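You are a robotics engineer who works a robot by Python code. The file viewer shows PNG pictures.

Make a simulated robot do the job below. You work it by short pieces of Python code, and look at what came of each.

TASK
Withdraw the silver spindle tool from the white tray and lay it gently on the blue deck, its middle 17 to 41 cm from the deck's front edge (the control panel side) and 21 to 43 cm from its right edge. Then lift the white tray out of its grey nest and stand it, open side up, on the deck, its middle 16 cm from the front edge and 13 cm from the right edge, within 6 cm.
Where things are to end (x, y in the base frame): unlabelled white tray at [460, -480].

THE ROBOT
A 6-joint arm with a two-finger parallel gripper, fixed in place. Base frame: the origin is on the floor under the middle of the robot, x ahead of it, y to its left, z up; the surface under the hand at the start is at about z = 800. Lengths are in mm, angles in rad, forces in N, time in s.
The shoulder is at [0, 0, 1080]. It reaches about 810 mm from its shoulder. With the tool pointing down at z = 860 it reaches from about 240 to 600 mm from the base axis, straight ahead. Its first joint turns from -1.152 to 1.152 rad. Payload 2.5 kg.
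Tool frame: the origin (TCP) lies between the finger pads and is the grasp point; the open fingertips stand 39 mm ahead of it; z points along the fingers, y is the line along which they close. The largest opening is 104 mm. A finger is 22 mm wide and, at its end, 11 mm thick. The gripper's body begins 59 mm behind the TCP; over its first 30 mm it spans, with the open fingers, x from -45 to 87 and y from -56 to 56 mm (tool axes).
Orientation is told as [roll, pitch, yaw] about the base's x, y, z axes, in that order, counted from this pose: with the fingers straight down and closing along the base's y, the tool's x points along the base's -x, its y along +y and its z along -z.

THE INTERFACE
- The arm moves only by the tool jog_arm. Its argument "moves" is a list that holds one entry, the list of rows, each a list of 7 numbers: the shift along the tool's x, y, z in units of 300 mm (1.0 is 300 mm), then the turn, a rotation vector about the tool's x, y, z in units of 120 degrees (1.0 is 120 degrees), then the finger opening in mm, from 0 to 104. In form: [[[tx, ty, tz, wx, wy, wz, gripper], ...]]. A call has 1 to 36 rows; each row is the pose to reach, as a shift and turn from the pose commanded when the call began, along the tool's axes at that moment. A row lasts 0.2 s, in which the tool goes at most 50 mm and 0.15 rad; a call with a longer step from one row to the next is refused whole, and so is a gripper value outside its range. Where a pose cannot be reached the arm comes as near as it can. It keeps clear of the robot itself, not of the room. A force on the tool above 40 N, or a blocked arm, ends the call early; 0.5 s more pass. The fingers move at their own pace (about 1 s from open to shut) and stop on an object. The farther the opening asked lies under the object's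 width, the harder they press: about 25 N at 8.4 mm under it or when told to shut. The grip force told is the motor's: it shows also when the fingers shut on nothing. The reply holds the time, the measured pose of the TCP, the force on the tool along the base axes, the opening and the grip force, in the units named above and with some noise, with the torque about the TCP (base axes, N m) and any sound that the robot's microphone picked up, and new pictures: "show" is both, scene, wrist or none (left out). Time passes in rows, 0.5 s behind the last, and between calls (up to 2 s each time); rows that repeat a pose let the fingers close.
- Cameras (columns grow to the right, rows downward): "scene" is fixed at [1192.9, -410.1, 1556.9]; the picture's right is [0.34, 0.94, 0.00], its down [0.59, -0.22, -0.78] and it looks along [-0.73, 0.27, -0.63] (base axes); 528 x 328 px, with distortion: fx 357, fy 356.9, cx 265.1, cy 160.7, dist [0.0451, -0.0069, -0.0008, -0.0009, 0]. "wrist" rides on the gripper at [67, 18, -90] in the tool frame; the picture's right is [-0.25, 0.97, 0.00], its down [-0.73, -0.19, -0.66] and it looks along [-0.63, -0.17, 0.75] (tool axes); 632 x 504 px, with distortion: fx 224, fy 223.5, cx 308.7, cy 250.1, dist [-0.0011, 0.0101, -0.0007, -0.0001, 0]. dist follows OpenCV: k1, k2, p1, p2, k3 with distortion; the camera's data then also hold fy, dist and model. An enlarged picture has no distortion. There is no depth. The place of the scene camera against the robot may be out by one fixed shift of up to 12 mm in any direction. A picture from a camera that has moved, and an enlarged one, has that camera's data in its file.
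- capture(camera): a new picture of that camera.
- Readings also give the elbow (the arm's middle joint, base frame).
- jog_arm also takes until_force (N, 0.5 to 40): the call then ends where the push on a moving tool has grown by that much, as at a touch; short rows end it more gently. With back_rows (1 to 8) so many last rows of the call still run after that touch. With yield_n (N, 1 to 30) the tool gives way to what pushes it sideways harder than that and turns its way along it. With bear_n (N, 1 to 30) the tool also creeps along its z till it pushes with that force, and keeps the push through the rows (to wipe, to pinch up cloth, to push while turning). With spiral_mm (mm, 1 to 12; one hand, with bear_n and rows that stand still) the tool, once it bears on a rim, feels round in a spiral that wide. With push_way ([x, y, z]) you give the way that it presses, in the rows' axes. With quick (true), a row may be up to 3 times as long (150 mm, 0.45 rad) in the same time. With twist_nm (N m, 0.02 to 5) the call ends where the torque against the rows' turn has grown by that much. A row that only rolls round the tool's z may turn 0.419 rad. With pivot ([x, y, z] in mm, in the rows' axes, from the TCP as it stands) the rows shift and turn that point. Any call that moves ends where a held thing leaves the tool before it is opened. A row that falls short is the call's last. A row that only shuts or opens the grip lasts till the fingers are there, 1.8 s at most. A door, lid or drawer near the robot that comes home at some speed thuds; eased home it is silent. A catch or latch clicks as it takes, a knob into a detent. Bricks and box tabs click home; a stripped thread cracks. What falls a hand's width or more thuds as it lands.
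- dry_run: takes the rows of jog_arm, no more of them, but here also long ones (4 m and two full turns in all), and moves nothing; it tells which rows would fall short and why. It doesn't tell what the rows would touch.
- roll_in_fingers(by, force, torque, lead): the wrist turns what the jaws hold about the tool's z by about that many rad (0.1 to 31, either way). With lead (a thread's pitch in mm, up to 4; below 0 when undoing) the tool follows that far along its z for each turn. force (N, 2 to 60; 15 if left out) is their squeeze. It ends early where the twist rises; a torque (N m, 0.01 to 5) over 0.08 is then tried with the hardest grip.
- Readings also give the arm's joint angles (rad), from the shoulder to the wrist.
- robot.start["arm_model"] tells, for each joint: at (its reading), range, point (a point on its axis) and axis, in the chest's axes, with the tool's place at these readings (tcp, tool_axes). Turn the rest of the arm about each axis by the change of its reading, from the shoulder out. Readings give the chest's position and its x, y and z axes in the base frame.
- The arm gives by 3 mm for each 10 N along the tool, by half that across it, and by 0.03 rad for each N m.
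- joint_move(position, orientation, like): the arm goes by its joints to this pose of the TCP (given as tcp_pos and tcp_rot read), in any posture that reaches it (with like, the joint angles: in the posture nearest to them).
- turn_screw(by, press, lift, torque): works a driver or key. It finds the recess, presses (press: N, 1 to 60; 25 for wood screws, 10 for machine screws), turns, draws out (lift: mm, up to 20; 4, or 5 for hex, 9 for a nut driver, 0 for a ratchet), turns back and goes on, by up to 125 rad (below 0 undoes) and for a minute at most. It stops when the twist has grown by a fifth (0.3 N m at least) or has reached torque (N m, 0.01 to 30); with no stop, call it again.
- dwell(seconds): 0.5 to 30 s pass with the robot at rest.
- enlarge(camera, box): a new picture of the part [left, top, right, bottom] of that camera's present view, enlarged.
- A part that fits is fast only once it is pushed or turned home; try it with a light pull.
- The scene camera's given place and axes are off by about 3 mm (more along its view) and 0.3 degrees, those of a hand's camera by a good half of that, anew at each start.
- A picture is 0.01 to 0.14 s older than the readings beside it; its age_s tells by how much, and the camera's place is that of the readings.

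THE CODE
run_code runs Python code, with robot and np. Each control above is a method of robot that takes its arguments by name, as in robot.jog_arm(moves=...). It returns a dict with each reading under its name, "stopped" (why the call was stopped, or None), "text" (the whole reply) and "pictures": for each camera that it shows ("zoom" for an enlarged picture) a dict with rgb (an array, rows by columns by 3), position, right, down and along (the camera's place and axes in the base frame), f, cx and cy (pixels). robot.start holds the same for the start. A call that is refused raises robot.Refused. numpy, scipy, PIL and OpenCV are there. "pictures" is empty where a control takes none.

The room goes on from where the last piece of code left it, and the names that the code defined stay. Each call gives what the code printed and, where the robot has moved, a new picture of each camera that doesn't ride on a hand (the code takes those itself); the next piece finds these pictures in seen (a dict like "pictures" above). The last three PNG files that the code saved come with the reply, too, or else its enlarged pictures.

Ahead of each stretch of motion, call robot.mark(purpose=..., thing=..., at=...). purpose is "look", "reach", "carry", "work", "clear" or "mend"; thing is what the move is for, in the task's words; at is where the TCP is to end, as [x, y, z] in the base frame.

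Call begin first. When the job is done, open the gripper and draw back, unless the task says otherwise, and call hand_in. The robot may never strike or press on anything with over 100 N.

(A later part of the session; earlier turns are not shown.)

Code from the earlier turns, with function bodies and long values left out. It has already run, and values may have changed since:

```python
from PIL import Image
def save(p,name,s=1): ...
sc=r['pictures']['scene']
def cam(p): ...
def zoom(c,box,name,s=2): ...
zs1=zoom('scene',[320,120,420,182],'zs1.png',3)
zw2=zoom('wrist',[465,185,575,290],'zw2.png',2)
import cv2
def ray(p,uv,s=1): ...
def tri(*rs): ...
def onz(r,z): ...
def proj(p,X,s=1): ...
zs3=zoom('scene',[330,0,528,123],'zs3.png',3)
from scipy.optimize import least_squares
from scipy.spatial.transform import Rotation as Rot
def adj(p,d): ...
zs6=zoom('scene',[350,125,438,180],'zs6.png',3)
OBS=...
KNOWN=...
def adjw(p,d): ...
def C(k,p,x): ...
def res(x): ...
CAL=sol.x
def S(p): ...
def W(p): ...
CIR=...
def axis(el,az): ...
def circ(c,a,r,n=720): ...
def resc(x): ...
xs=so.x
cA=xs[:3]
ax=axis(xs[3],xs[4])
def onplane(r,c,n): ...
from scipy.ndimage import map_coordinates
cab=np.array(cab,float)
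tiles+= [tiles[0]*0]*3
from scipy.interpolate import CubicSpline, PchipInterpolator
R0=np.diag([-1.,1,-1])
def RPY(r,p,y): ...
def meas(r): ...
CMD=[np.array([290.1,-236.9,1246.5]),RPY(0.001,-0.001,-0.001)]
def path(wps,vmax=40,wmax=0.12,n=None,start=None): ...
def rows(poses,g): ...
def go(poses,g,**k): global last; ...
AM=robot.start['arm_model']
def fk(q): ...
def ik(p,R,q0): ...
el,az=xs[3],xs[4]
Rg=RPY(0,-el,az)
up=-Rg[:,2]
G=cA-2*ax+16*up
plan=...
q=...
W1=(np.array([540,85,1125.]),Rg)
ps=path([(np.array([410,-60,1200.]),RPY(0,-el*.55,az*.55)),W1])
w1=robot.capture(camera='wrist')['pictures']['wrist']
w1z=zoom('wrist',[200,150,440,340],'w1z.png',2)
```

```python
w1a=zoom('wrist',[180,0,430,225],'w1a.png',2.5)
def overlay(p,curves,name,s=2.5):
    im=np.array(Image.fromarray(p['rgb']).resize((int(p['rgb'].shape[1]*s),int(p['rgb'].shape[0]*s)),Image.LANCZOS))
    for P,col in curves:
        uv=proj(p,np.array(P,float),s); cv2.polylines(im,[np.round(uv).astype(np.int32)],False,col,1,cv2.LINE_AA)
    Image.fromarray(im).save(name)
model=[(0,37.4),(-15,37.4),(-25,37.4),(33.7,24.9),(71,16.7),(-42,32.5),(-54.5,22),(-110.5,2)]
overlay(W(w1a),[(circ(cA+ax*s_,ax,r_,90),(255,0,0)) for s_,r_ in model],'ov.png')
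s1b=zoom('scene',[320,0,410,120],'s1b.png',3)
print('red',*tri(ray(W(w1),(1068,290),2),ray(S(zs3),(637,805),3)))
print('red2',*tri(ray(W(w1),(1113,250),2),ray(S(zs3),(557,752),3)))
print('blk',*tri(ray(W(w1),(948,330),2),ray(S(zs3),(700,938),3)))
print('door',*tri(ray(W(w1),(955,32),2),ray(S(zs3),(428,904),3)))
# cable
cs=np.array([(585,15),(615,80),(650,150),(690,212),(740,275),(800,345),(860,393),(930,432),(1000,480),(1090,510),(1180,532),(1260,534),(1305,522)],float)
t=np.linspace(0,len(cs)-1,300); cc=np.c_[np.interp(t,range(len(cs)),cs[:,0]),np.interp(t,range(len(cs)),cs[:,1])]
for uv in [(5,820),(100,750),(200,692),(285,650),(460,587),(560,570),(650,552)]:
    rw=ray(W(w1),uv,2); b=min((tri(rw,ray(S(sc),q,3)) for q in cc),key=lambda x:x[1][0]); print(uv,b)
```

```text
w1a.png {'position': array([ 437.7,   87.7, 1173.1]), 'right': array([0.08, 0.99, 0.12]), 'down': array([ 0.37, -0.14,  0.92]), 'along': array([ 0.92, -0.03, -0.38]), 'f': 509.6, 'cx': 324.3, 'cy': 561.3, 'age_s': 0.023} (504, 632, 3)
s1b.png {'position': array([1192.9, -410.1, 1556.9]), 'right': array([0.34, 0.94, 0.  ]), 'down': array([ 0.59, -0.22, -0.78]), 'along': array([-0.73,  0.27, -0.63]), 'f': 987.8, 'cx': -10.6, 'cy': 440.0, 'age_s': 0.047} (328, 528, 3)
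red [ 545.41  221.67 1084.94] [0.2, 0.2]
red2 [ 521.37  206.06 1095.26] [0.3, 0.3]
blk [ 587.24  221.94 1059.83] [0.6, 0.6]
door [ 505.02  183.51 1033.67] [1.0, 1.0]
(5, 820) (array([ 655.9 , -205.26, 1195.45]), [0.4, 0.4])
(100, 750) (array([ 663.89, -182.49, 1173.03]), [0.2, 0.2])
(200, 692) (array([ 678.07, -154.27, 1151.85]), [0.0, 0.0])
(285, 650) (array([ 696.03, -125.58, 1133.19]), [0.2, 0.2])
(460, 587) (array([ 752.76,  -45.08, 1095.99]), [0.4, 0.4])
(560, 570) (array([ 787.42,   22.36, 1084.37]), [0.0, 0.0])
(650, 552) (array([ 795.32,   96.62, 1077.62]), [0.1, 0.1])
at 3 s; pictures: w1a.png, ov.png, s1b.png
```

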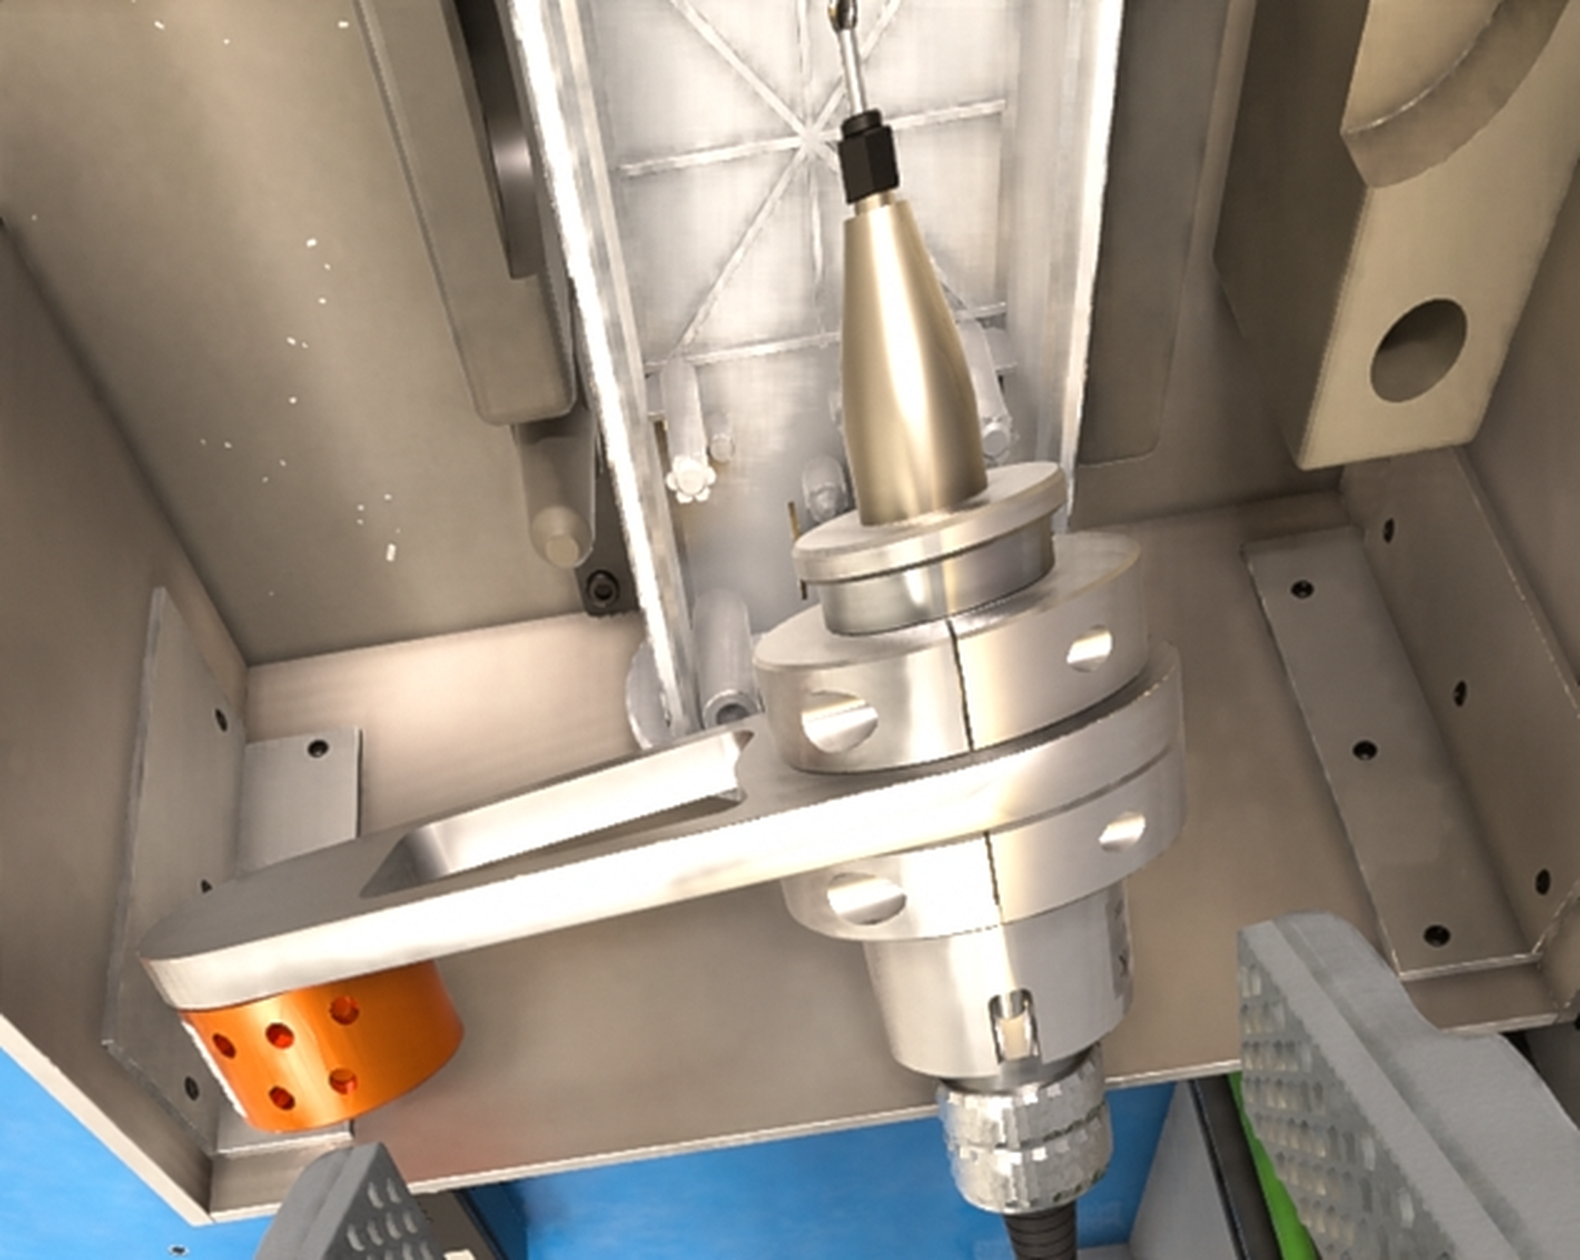

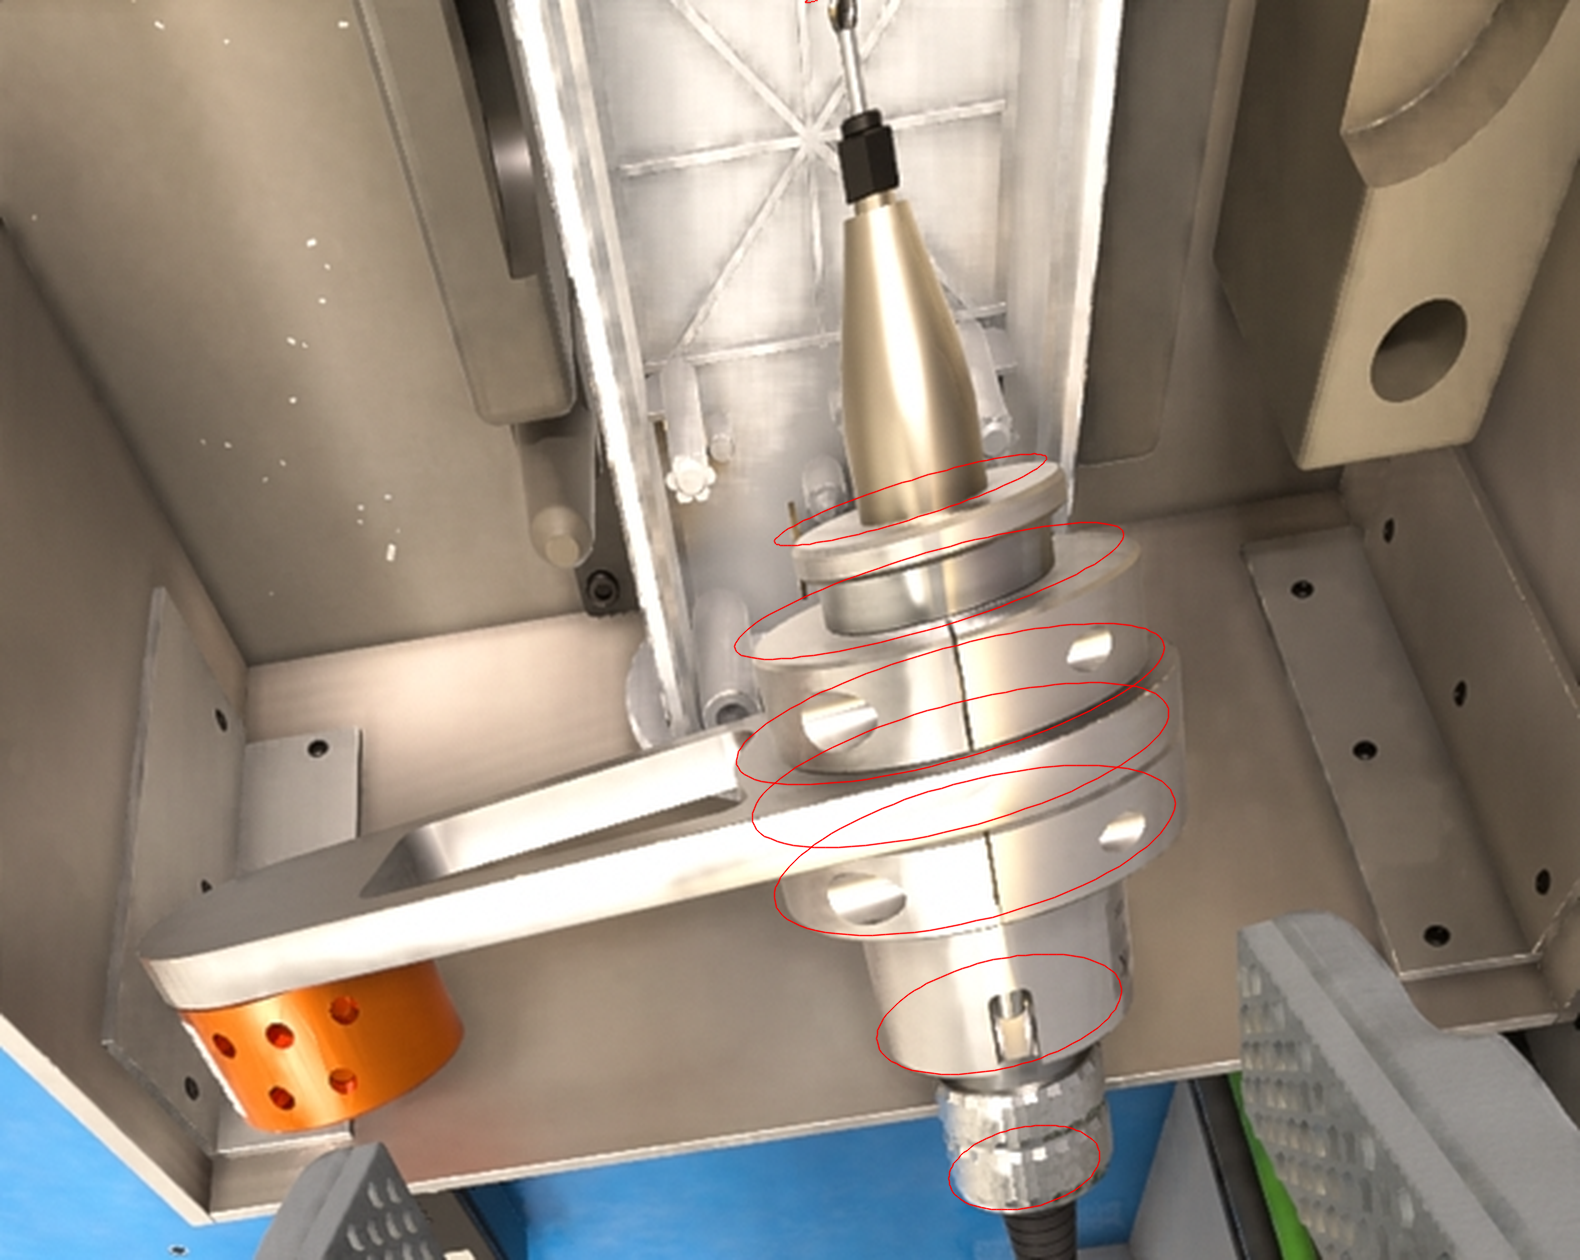

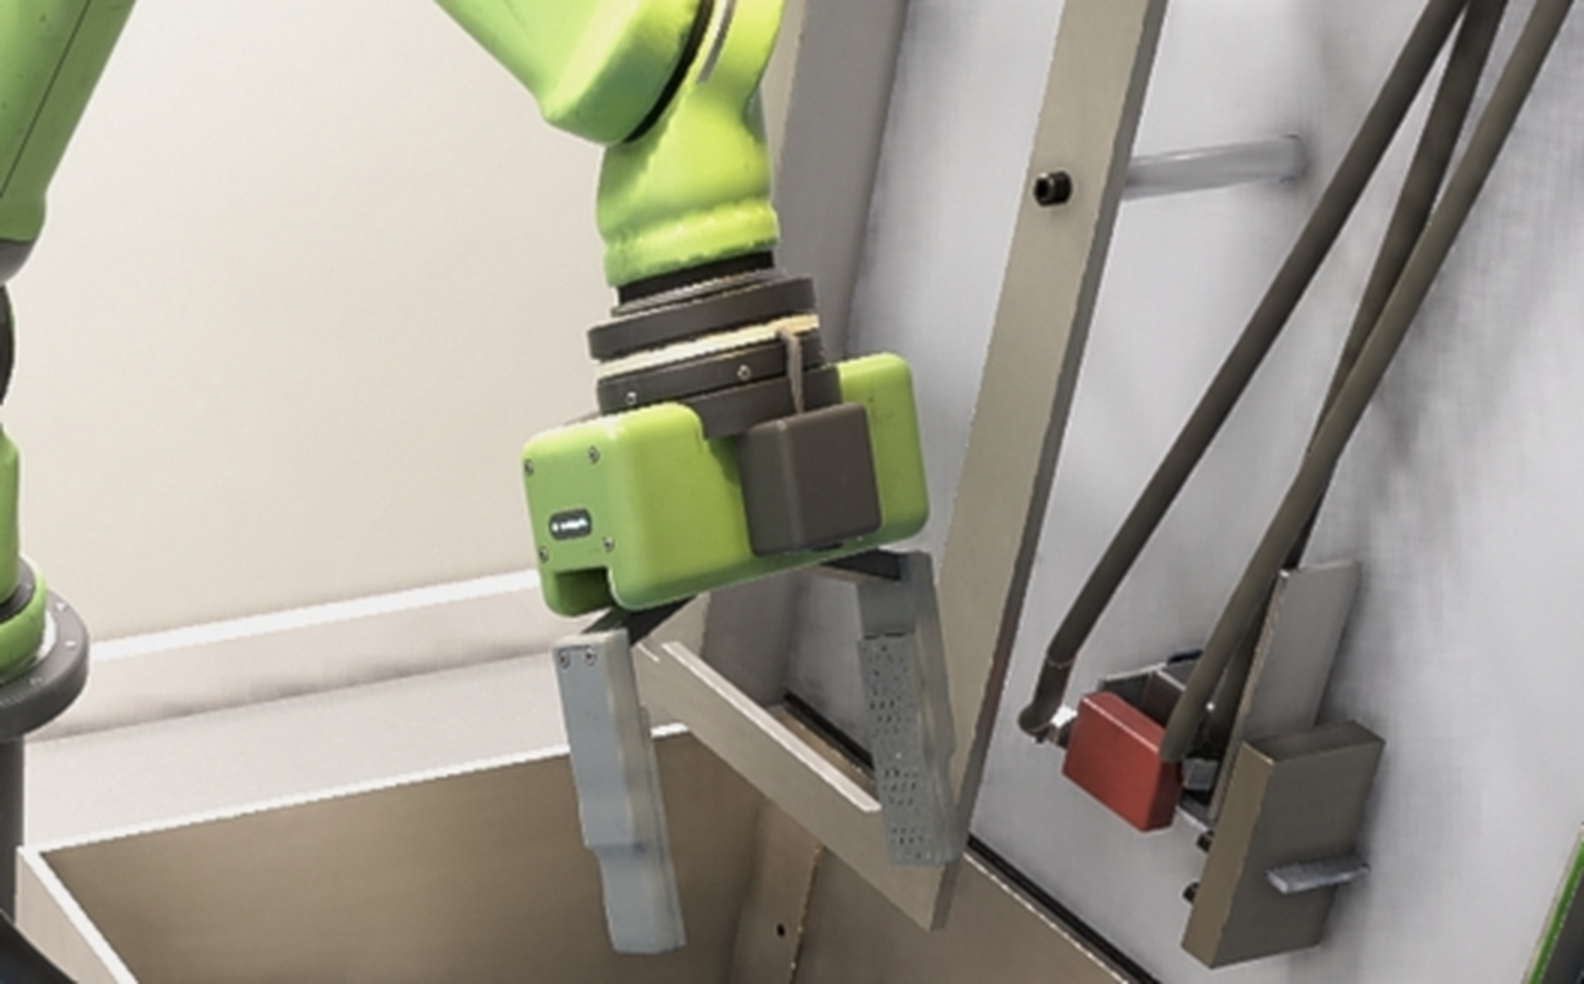

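```python
P1=W(w1a)
CIR['A'].append((P1,2.5,[(787,905),(830,936),(900,939),(999,920),(1100,888),(1160,853),(1183,815)]))
CIR['B'].append((P1,2.5,[(893,1055),(940,1073),(990,1070),(1070,1050),(1125,1015)]))
CIR['C'].append((P1,2.5,[(965,1195),(1010,1212),(1070,1203),(1108,1172)]))
CIR['D'].append((P1,2.5,[(753,657),(790,667),(870,650),(950,621),(1060,583),(1135,547),(1100,534),(800,612)]))
CIR['E'].append((P1,2.5,[(793,548),(830,552),(930,531),(1020,496),(1057,467),(1020,463)]))
def resc2(x):
    c=x[:3];a=axis(x[3],x[4])
    return np.r_[resc(x),proj(P1,c+a*x[14],2.5)[0]-(842,5)]
so=least_squares(resc2,xs,x_scale=[1,1,1,.01,.01]+[1]*11,diff_step=1e-4)
xs=so.x;print(xs,so.cost); cA=xs[:3]; ax=axis(xs[3],xs[4]); print(cA,ax,np.degrees(xs[3:5]),'tip',cA+ax*xs[14])
ORG=[(S(zs1),3,[(268,790),(265,870),(300,950),(522,820),(505,890)]),(P1,2.5,[(250,1120),(290,1131),(360,1118),(430,1080),(463,1035)])]
def reso(x):
    P=circ(x[:3],ax,x[3],2000);out=[]
    for p,s,pts in ORG:
        uv=proj(p,P,s); out+=[np.min(np.linalg.norm(uv-q,axis=1)) for q in pts]
    return np.r_[out,proj(S(zs1),x[:3],3)[0]-(395,822)]
xo=least_squares(reso,[645,-5,990,25],diff_step=1e-4).x
el,az=xs[3],xs[4]; Rg=RPY(0,-el,az); up=-Rg[:,2]
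print('orange',xo,'in tool axes',Rg.T@(xo[:3]-cA))
model=[(0,xs[5]),(-15,xs[5]),(-25,xs[5]),(xs[6],xs[7]),(xs[8],xs[9]),(xs[10],xs[11]),(xs[12],xs[13]),(xs[14],2)]
p_,R_=meas(last)
def pad(p,R,y): return [p+R@np.array(v) for v in [(-11,y,39),(11,y,39),(11,y,-31),(-11,y,-31),(-11,y,39)]]
overlay(P1,[(circ(cA+ax*s_,ax,r_,90),(255,0,0)) for s_,r_ in model]+[(circ(xo[:3],ax,xo[3],90),(0,0,255)),(pad(p_,R_,47.4),(0,255,0)),(pad(p_,R_,-47.4),(0,255,0))],'ov.png')
for uv,z_ in [((730,712),944.3),((680,735),950),((530,50),950),((1115,50),950),((1070,450),950),((810,145),914),((630,690),915),((478,415),925),((572,412),925),((362,0),925)]: print(uv,onz(ray(P1,uv,2.5),z_))
print('left block',tri(ray(P1,(1300,468),2.5),ray(W(zw2),(778,288),2)),tri(ray(P1,(1468,440),2.5),ray(W(zw2),(958,255),2)))
```

```text
[ 621.07  125.39  992.19    0.49    0.13   37.79   32.77   25.21   69.89
   16.89  -42.     32.75  -54.12   22.38 -110.94   97.9 ] 601.98089271259
[621.07 125.39 992.19] [0.87 0.12 0.47] [28.36  7.57] tip [524.29 112.53 939.49]
orange [649.99  -8.98 997.59  24.44] in tool axes [ -12.23 -137.01    0.46]
(730, 712) [623.29  83.26 944.3 ]
(680, 735) [622.05  72.64 950.  ]
(530, 50) [519.42  71.77 950.  ]
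(1115, 50) [529.31 148.24 950.  ]
(1070, 450) [579.34 147.46 950.  ]
(810, 145) [549.26 109.72 914.  ]
(630, 690) [637.59  61.23 915.  ]
(478, 415) [573.05  47.66 925.  ]
(572, 412) [575.03  63.88 925.  ]
(362, 0) [520.92  48.74 925.  ]
left block (array([625.46, 213.45, 895.25]), [0.5, 0.5]) (array([622.94, 247.84, 898.72]), [0.5, 0.5])
at 3 s; pictures: ov.png
```

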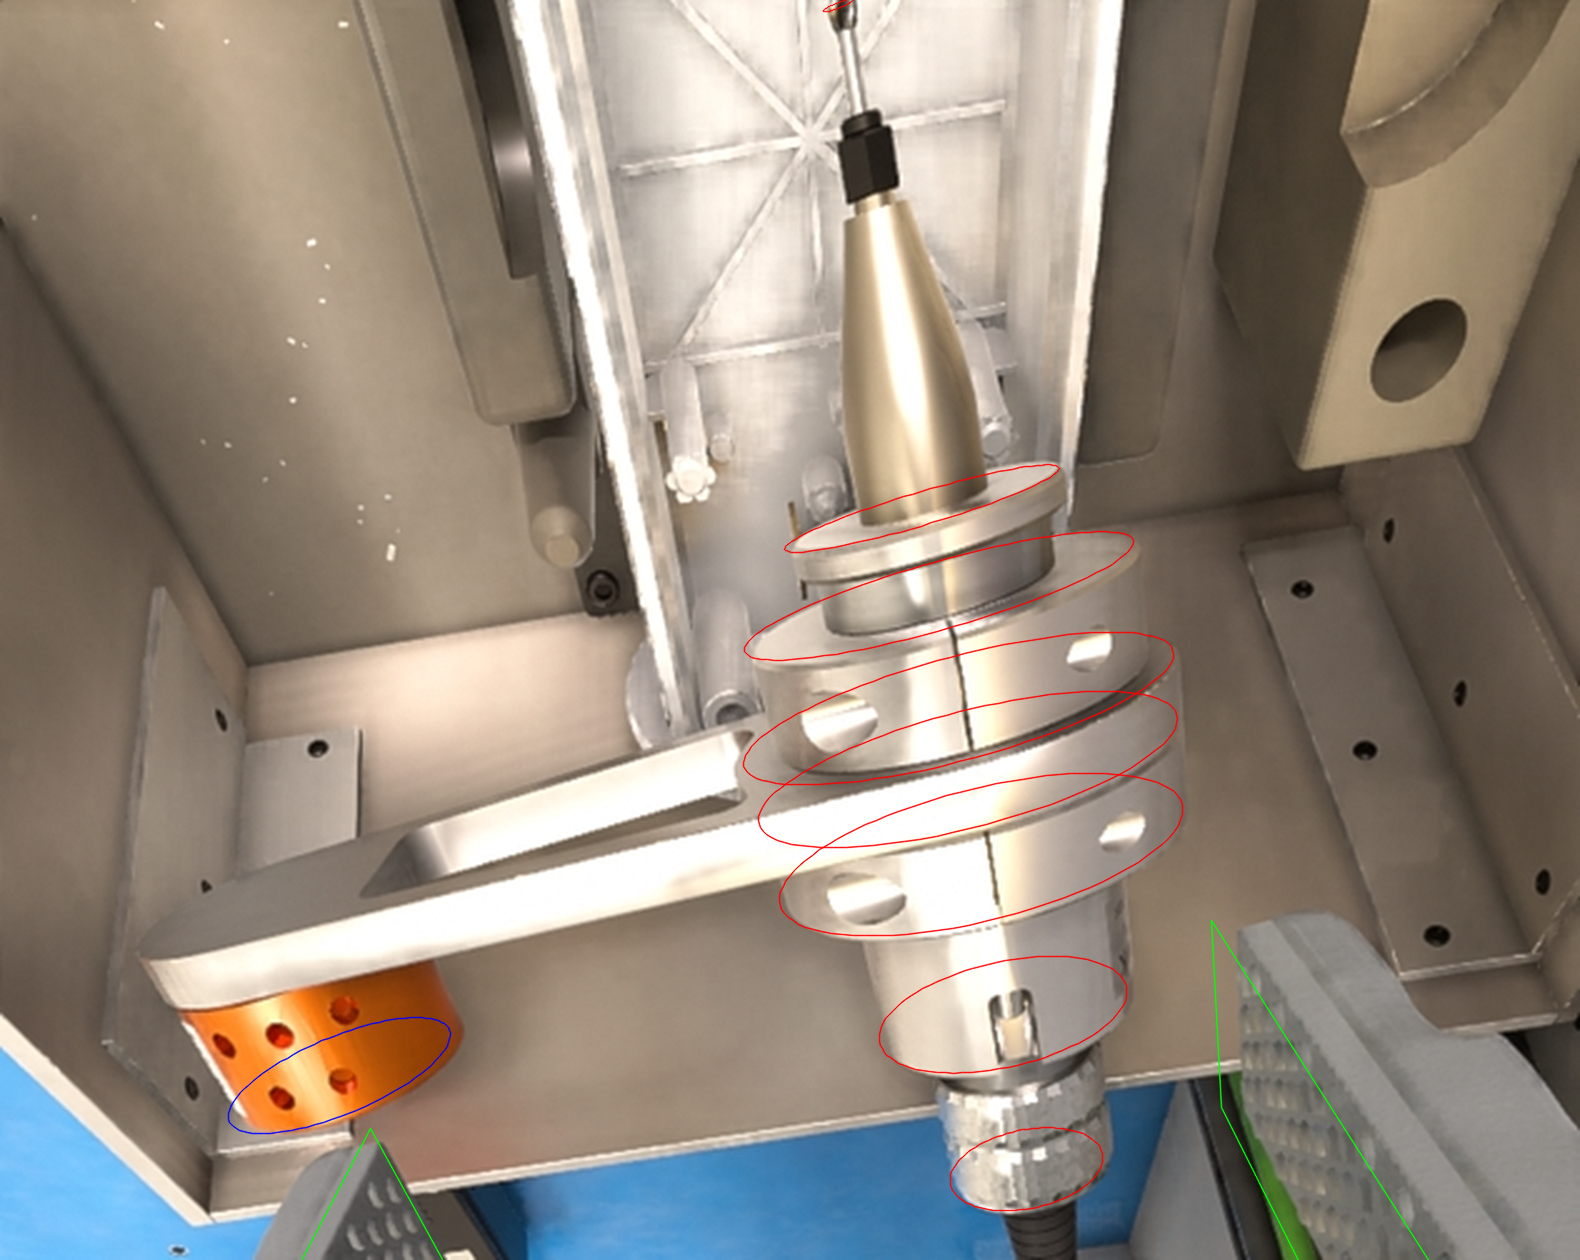

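```python
OBS['slit top'].append(('w',w1a,(999,920),2.5)); OBS['slit low'].append(('w',w1a,(986,831),2.5))
OBS['floorstar'].append(('w',w1a,(810,145),2.5)); OBS['door corner'].append(('w',w1,(955,32),2)); OBS['box near'].append(('w',w1a,(196,1226),2.5))
OBS['slitD']=[('w',w1a,(950,621),2.5),('w',zw2,(738,450),2)]
OBS['tip']=[('w',w1a,(842,8),2.5),('w',zw2,(569,104),2)]
OBS['sc1']=[('w',w1a,(1437,935),2.5),('w',zw2,(1082,670),2)]
OBS['sc2']=[('w',w1a,(1542,882),2.5),('w',zw2,(1208,612),2)]
OBS['sc3']=[('w',w1a,(1460,692),2.5),('w',zw2,(985,452),2)]
OBS['sc4']=[('w',w1a,(1388,530),2.5),('w',zw2,(797,317),2)]
OBS['post2']=[('w',w1a,(691,478),2.5),('w',zw2,(343,353),2)]
OBS['st2'].append(('w',w1,(111,370),2))
KNOWN+= [('w',w1a,(1239,929),2.5,p_+R_@[11,47.4,39]),('w',w1a,(381,1143),2.5,p_+R_@[11,-47.4,39]),('w',w1z,(246,421),2,p_+R_@[-11,-47.4,39]),('s',s1b,(686,943),3,p_+R_@[-11,-47.4,39])]
def res(x):
    out=list(x[:3]/7)+list(x[3:6]/0.004)+list(x[6:9]/1.2)+list(x[9:12]/0.003)
    for n,ob in OBS.items():
        rs=[ray(C(k,p,x),uv,s) for k,p,uv,s in ob]; X,_=tri(*rs)
        for o,d in rs: out+=list(np.cross(X-o,d)/0.8)
    for k,p,uv,s,X in KNOWN:
        o,d=ray(C(k,p,x),uv,s); out+=list(np.cross(np.array(X)-o,d)/(0.6 if k=='w' else 1.2))
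    return np.array(out)
sol=least_squares(res,CAL,x_scale=[1,1,1,.001,.001,.001]*2); CAL=sol.x; print(np.round(CAL,4).tolist(),sol.cost)
for n,ob in OBS.items(): print(n,*tri(*[ray(C(k,p,CAL),uv,s) for k,p,uv,s in ob]))
P1=W(w1a)
for k in CIR:
    CIR[k]=[((S(zs6) if s==3 else W(zw2) if s==2 else P1),s,pts) for p,s,pts in CIR[k]]
so=least_squares(resc2,xs,x_scale=[1,1,1,.01,.01]+[1]*11,diff_step=1e-4)
xs=so.x;print(xs,so.cost); cA=xs[:3]; ax=axis(xs[3],xs[4]); print(cA,ax,np.degrees(xs[3:5]),'tip',cA+ax*xs[14])
ORG=[(S(zs1),3,ORG[0][2]),(P1,2.5,ORG[1][2])]
xo=least_squares(reso,[645,-5,990,25],diff_step=1e-4).x
el,az=xs[3],xs[4]; Rg=RPY(0,-el,az); up=-Rg[:,2]
print('orange',xo,'in tool axes',Rg.T@(xo[:3]-cA))
model=[(0,xs[5]),(-15,xs[5]),(-25,xs[5]),(xs[6],xs[7]),(xs[8],xs[9]),(xs[10],xs[11]),(xs[12],xs[13]),(xs[14],2)]
overlay(P1,[(circ(cA+ax*s_,ax,r_,90),(255,0,0)) for s_,r_ in model]+[(circ(xo[:3],ax,xo[3],90),(0,0,255)),(pad(p_,R_,47.4),(0,255,0)),(pad(p_,R_,-47.4),(0,255,0))],'ov.png')
```

```text
[3.0327, 0.5826, -7.1274, -0.0009, 0.0006, -0.0014, 0.1185, 0.2244, -2.7769, -0.0026, 0.0013, 0.0006] 28.864681600842793
bossA [431.21  82.88 941.05] [0.3, 0.3]
bossB [431.3  135.34 940.99] [0.5, 0.5]
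post [476.42 135.83 940.04] [0.3, 0.3]
wallbolt [546.18 258.3  933.76] [0.3, 0.3]
slit top [ 606.33  123.64 1022.96] [0.5, 0.2, 0.3]
slit low [ 592.66  121.61 1016.61] [0.2, 0.3, 0.1]
box near [ 689.65  -62.   1002.21] [0.4, 0.8, 0.7]
box front [ 305.73  -63.12 1004.2 ] [0.7, 0.7]
door corner [ 507.    186.19 1030.07] [0.0, 0.1, 0.1]
bb1 [597.23 -86.72 845.14] [0.2, 0.2]
bb2 [ 597.74 -154.76  845.1 ] [0.2, 0.2]
bb3 [ 481.95 -155.3   845.51] [0.1, 0.1]
deck screw [ 778.95 -251.21  797.71] [0.1, 0.1]
st1 [ 680.16 -434.25  807.15] [0.0, 0.0]
st2 [ 781.21 -434.01  807.06] [0.7, 0.4, 1.0]
st3 [ 665.48 -441.54  905.68] [0.1, 0.1]
bb4 [920.84 -89.51 844.23] [0.3, 0.3]
duct [ 704.22 -102.    844.3 ] [0.4, 0.4]
duct2 [ 743.44 -102.49  846.3 ] [0.5, 0.5]
panel corner [ 240.74 -560.22  781.33] [0.7, 0.7]
floorstar [550.42 109.33 910.37] [0.2, 0.2, 0.3]
slitD [569.83 118.16 999.2 ] [0.7, 0.7]
tip [524.93 112.61 938.5 ] [0.1, 0.1]
sc1 [683.65 238.73 977.99] [0.2, 0.2]
sc2 [670.04 256.96 978.56] [0.3, 0.3]
sc3 [670.73 257.57 918.1 ] [0.0, 0.0]
sc4 [671.03 257.54 858.13] [0.1, 0.1]
post2 [579.66  82.55 939.55] [0.2, 0.2]
[ 623.55  126.45  989.7     0.48    0.14   37.79   33.7    25.1    71.72
   16.83  -42.95   32.89  -54.99   22.21 -112.35  100.23] 232.35181090597806
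[623.55 126.45 989.7 ] [0.88 0.12 0.46] [27.64  8.06] tip [525.   112.5  937.59]
orange [653.96  -8.18 994.52  24.2 ] in tool axes [ -12.2  -137.57    0.94]
at 3 s; pictures: ov.png
```

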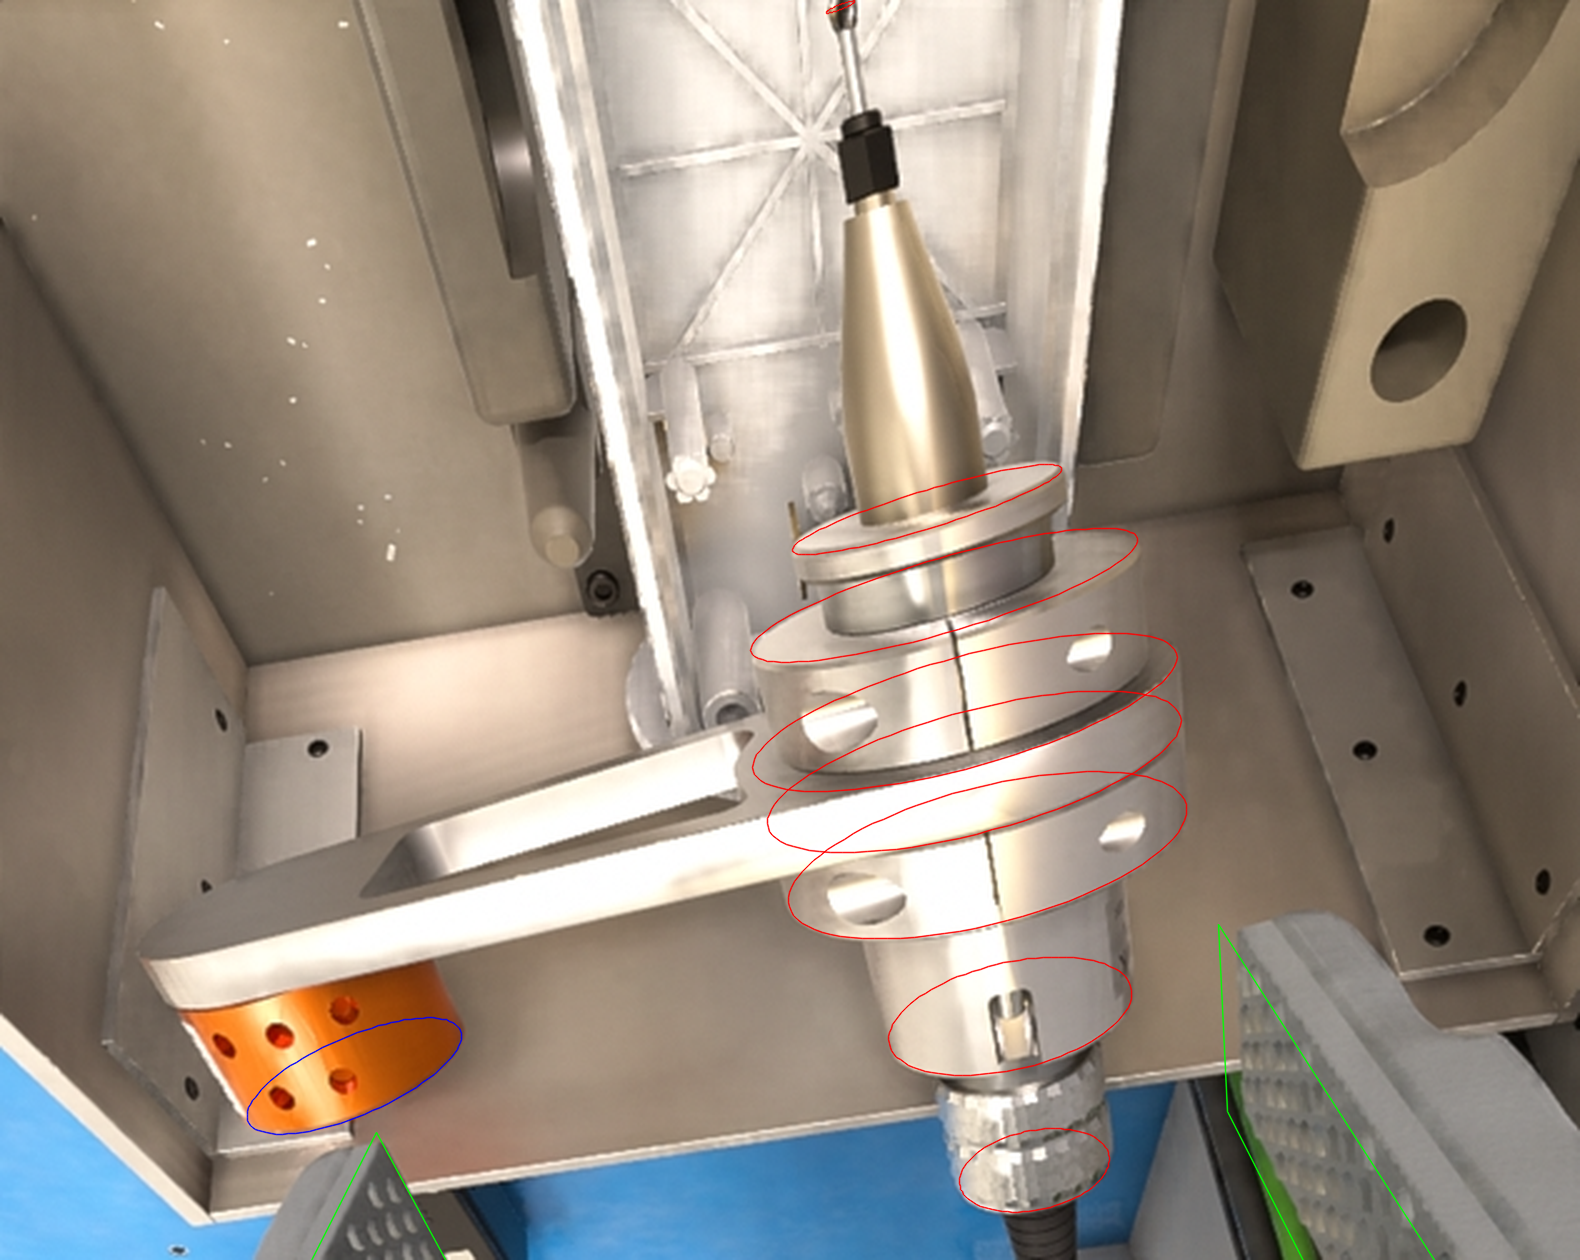

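```python
G=cA-1.5*ax+14*up+np.array([-0.7,-0.5,0.7])
robot.mark(purpose='reach',thing='silver spindle tool',at=[float(v) for v in G])
ps=path([(G+90*up+[-4,-5,0],Rg),(G+66*up,Rg)],vmax=30); print(len(ps))
r=go(ps,96)
w2=robot.capture(camera='wrist')['pictures']['wrist']
w2a=zoom('wrist',[150,30,470,290],'w2a.png',2.5)
p_,R_=meas(r)
overlay(W(w2a),[(circ(cA+ax*s_,ax,r_,90),(255,0,0)) for s_,r_ in model]+[(circ(xo[:3],ax,xo[3],90),(0,0,255)),(pad(p_,R_,48),(0,255,0)),(pad(p_,R_,-48),(0,255,0)),(pad(G,Rg,-48),(0,255,255)),(pad(G,Rg,48),(0,255,255))],'ov.png')
s2=zoom('scene',[310,20,440,185],'s2.png',3)
```

```text
5
time_s: 4.6
tcp_pos: [584.4, 120.5, 1061.0]
tcp_rot: [0.0, -0.483, 0.143]
ft_force: [-0.1, 0.1, 0.8]
wrist_torque: [0.01, 0.04, -0.03]
opening: 94.7
grasp_force: 0.1
joint angles: [-0.215, 0.714, 0.0, 1.203, -0.279, 0.867, -0.126]
elbow: [233.2, 50.5, 1310.8]
joints allow a turn about the tool's z of: [3.142, -2.793]
chest position: [1.2, 0.3, 1080.3]
chest axes: [[1.0, 0.0, 0.0], [0.0, 1.0, 0.0], [0.0, 0.0, 1.0]]
cmd [ 584.79  120.57 1060.58]
w2a.png {'position': array([ 482.4,  123.3, 1108.6]), 'right': array([0.08, 0.99, 0.12]), 'down': array([ 0.36, -0.14,  0.92]), 'along': array([ 0.93, -0.03, -0.37]), 'f': 437.1, 'cx': 313.3, 'cy': 426.1, 'age_s': 0.023} (504, 632, 3)
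s2.png {'position': array([1192.9, -410.1, 1556.9]), 'right': array([0.34, 0.94, 0.  ]), 'down': array([ 0.59, -0.22, -0.78]), 'along': array([-0.73,  0.27, -0.63]), 'f': 715.2, 'cx': 45.6, 'cy': 279.7, 'age_s': 0.047} (328, 528, 3)
at 5 s; pictures: scene, w2a.png, ov.png, s2.png
```

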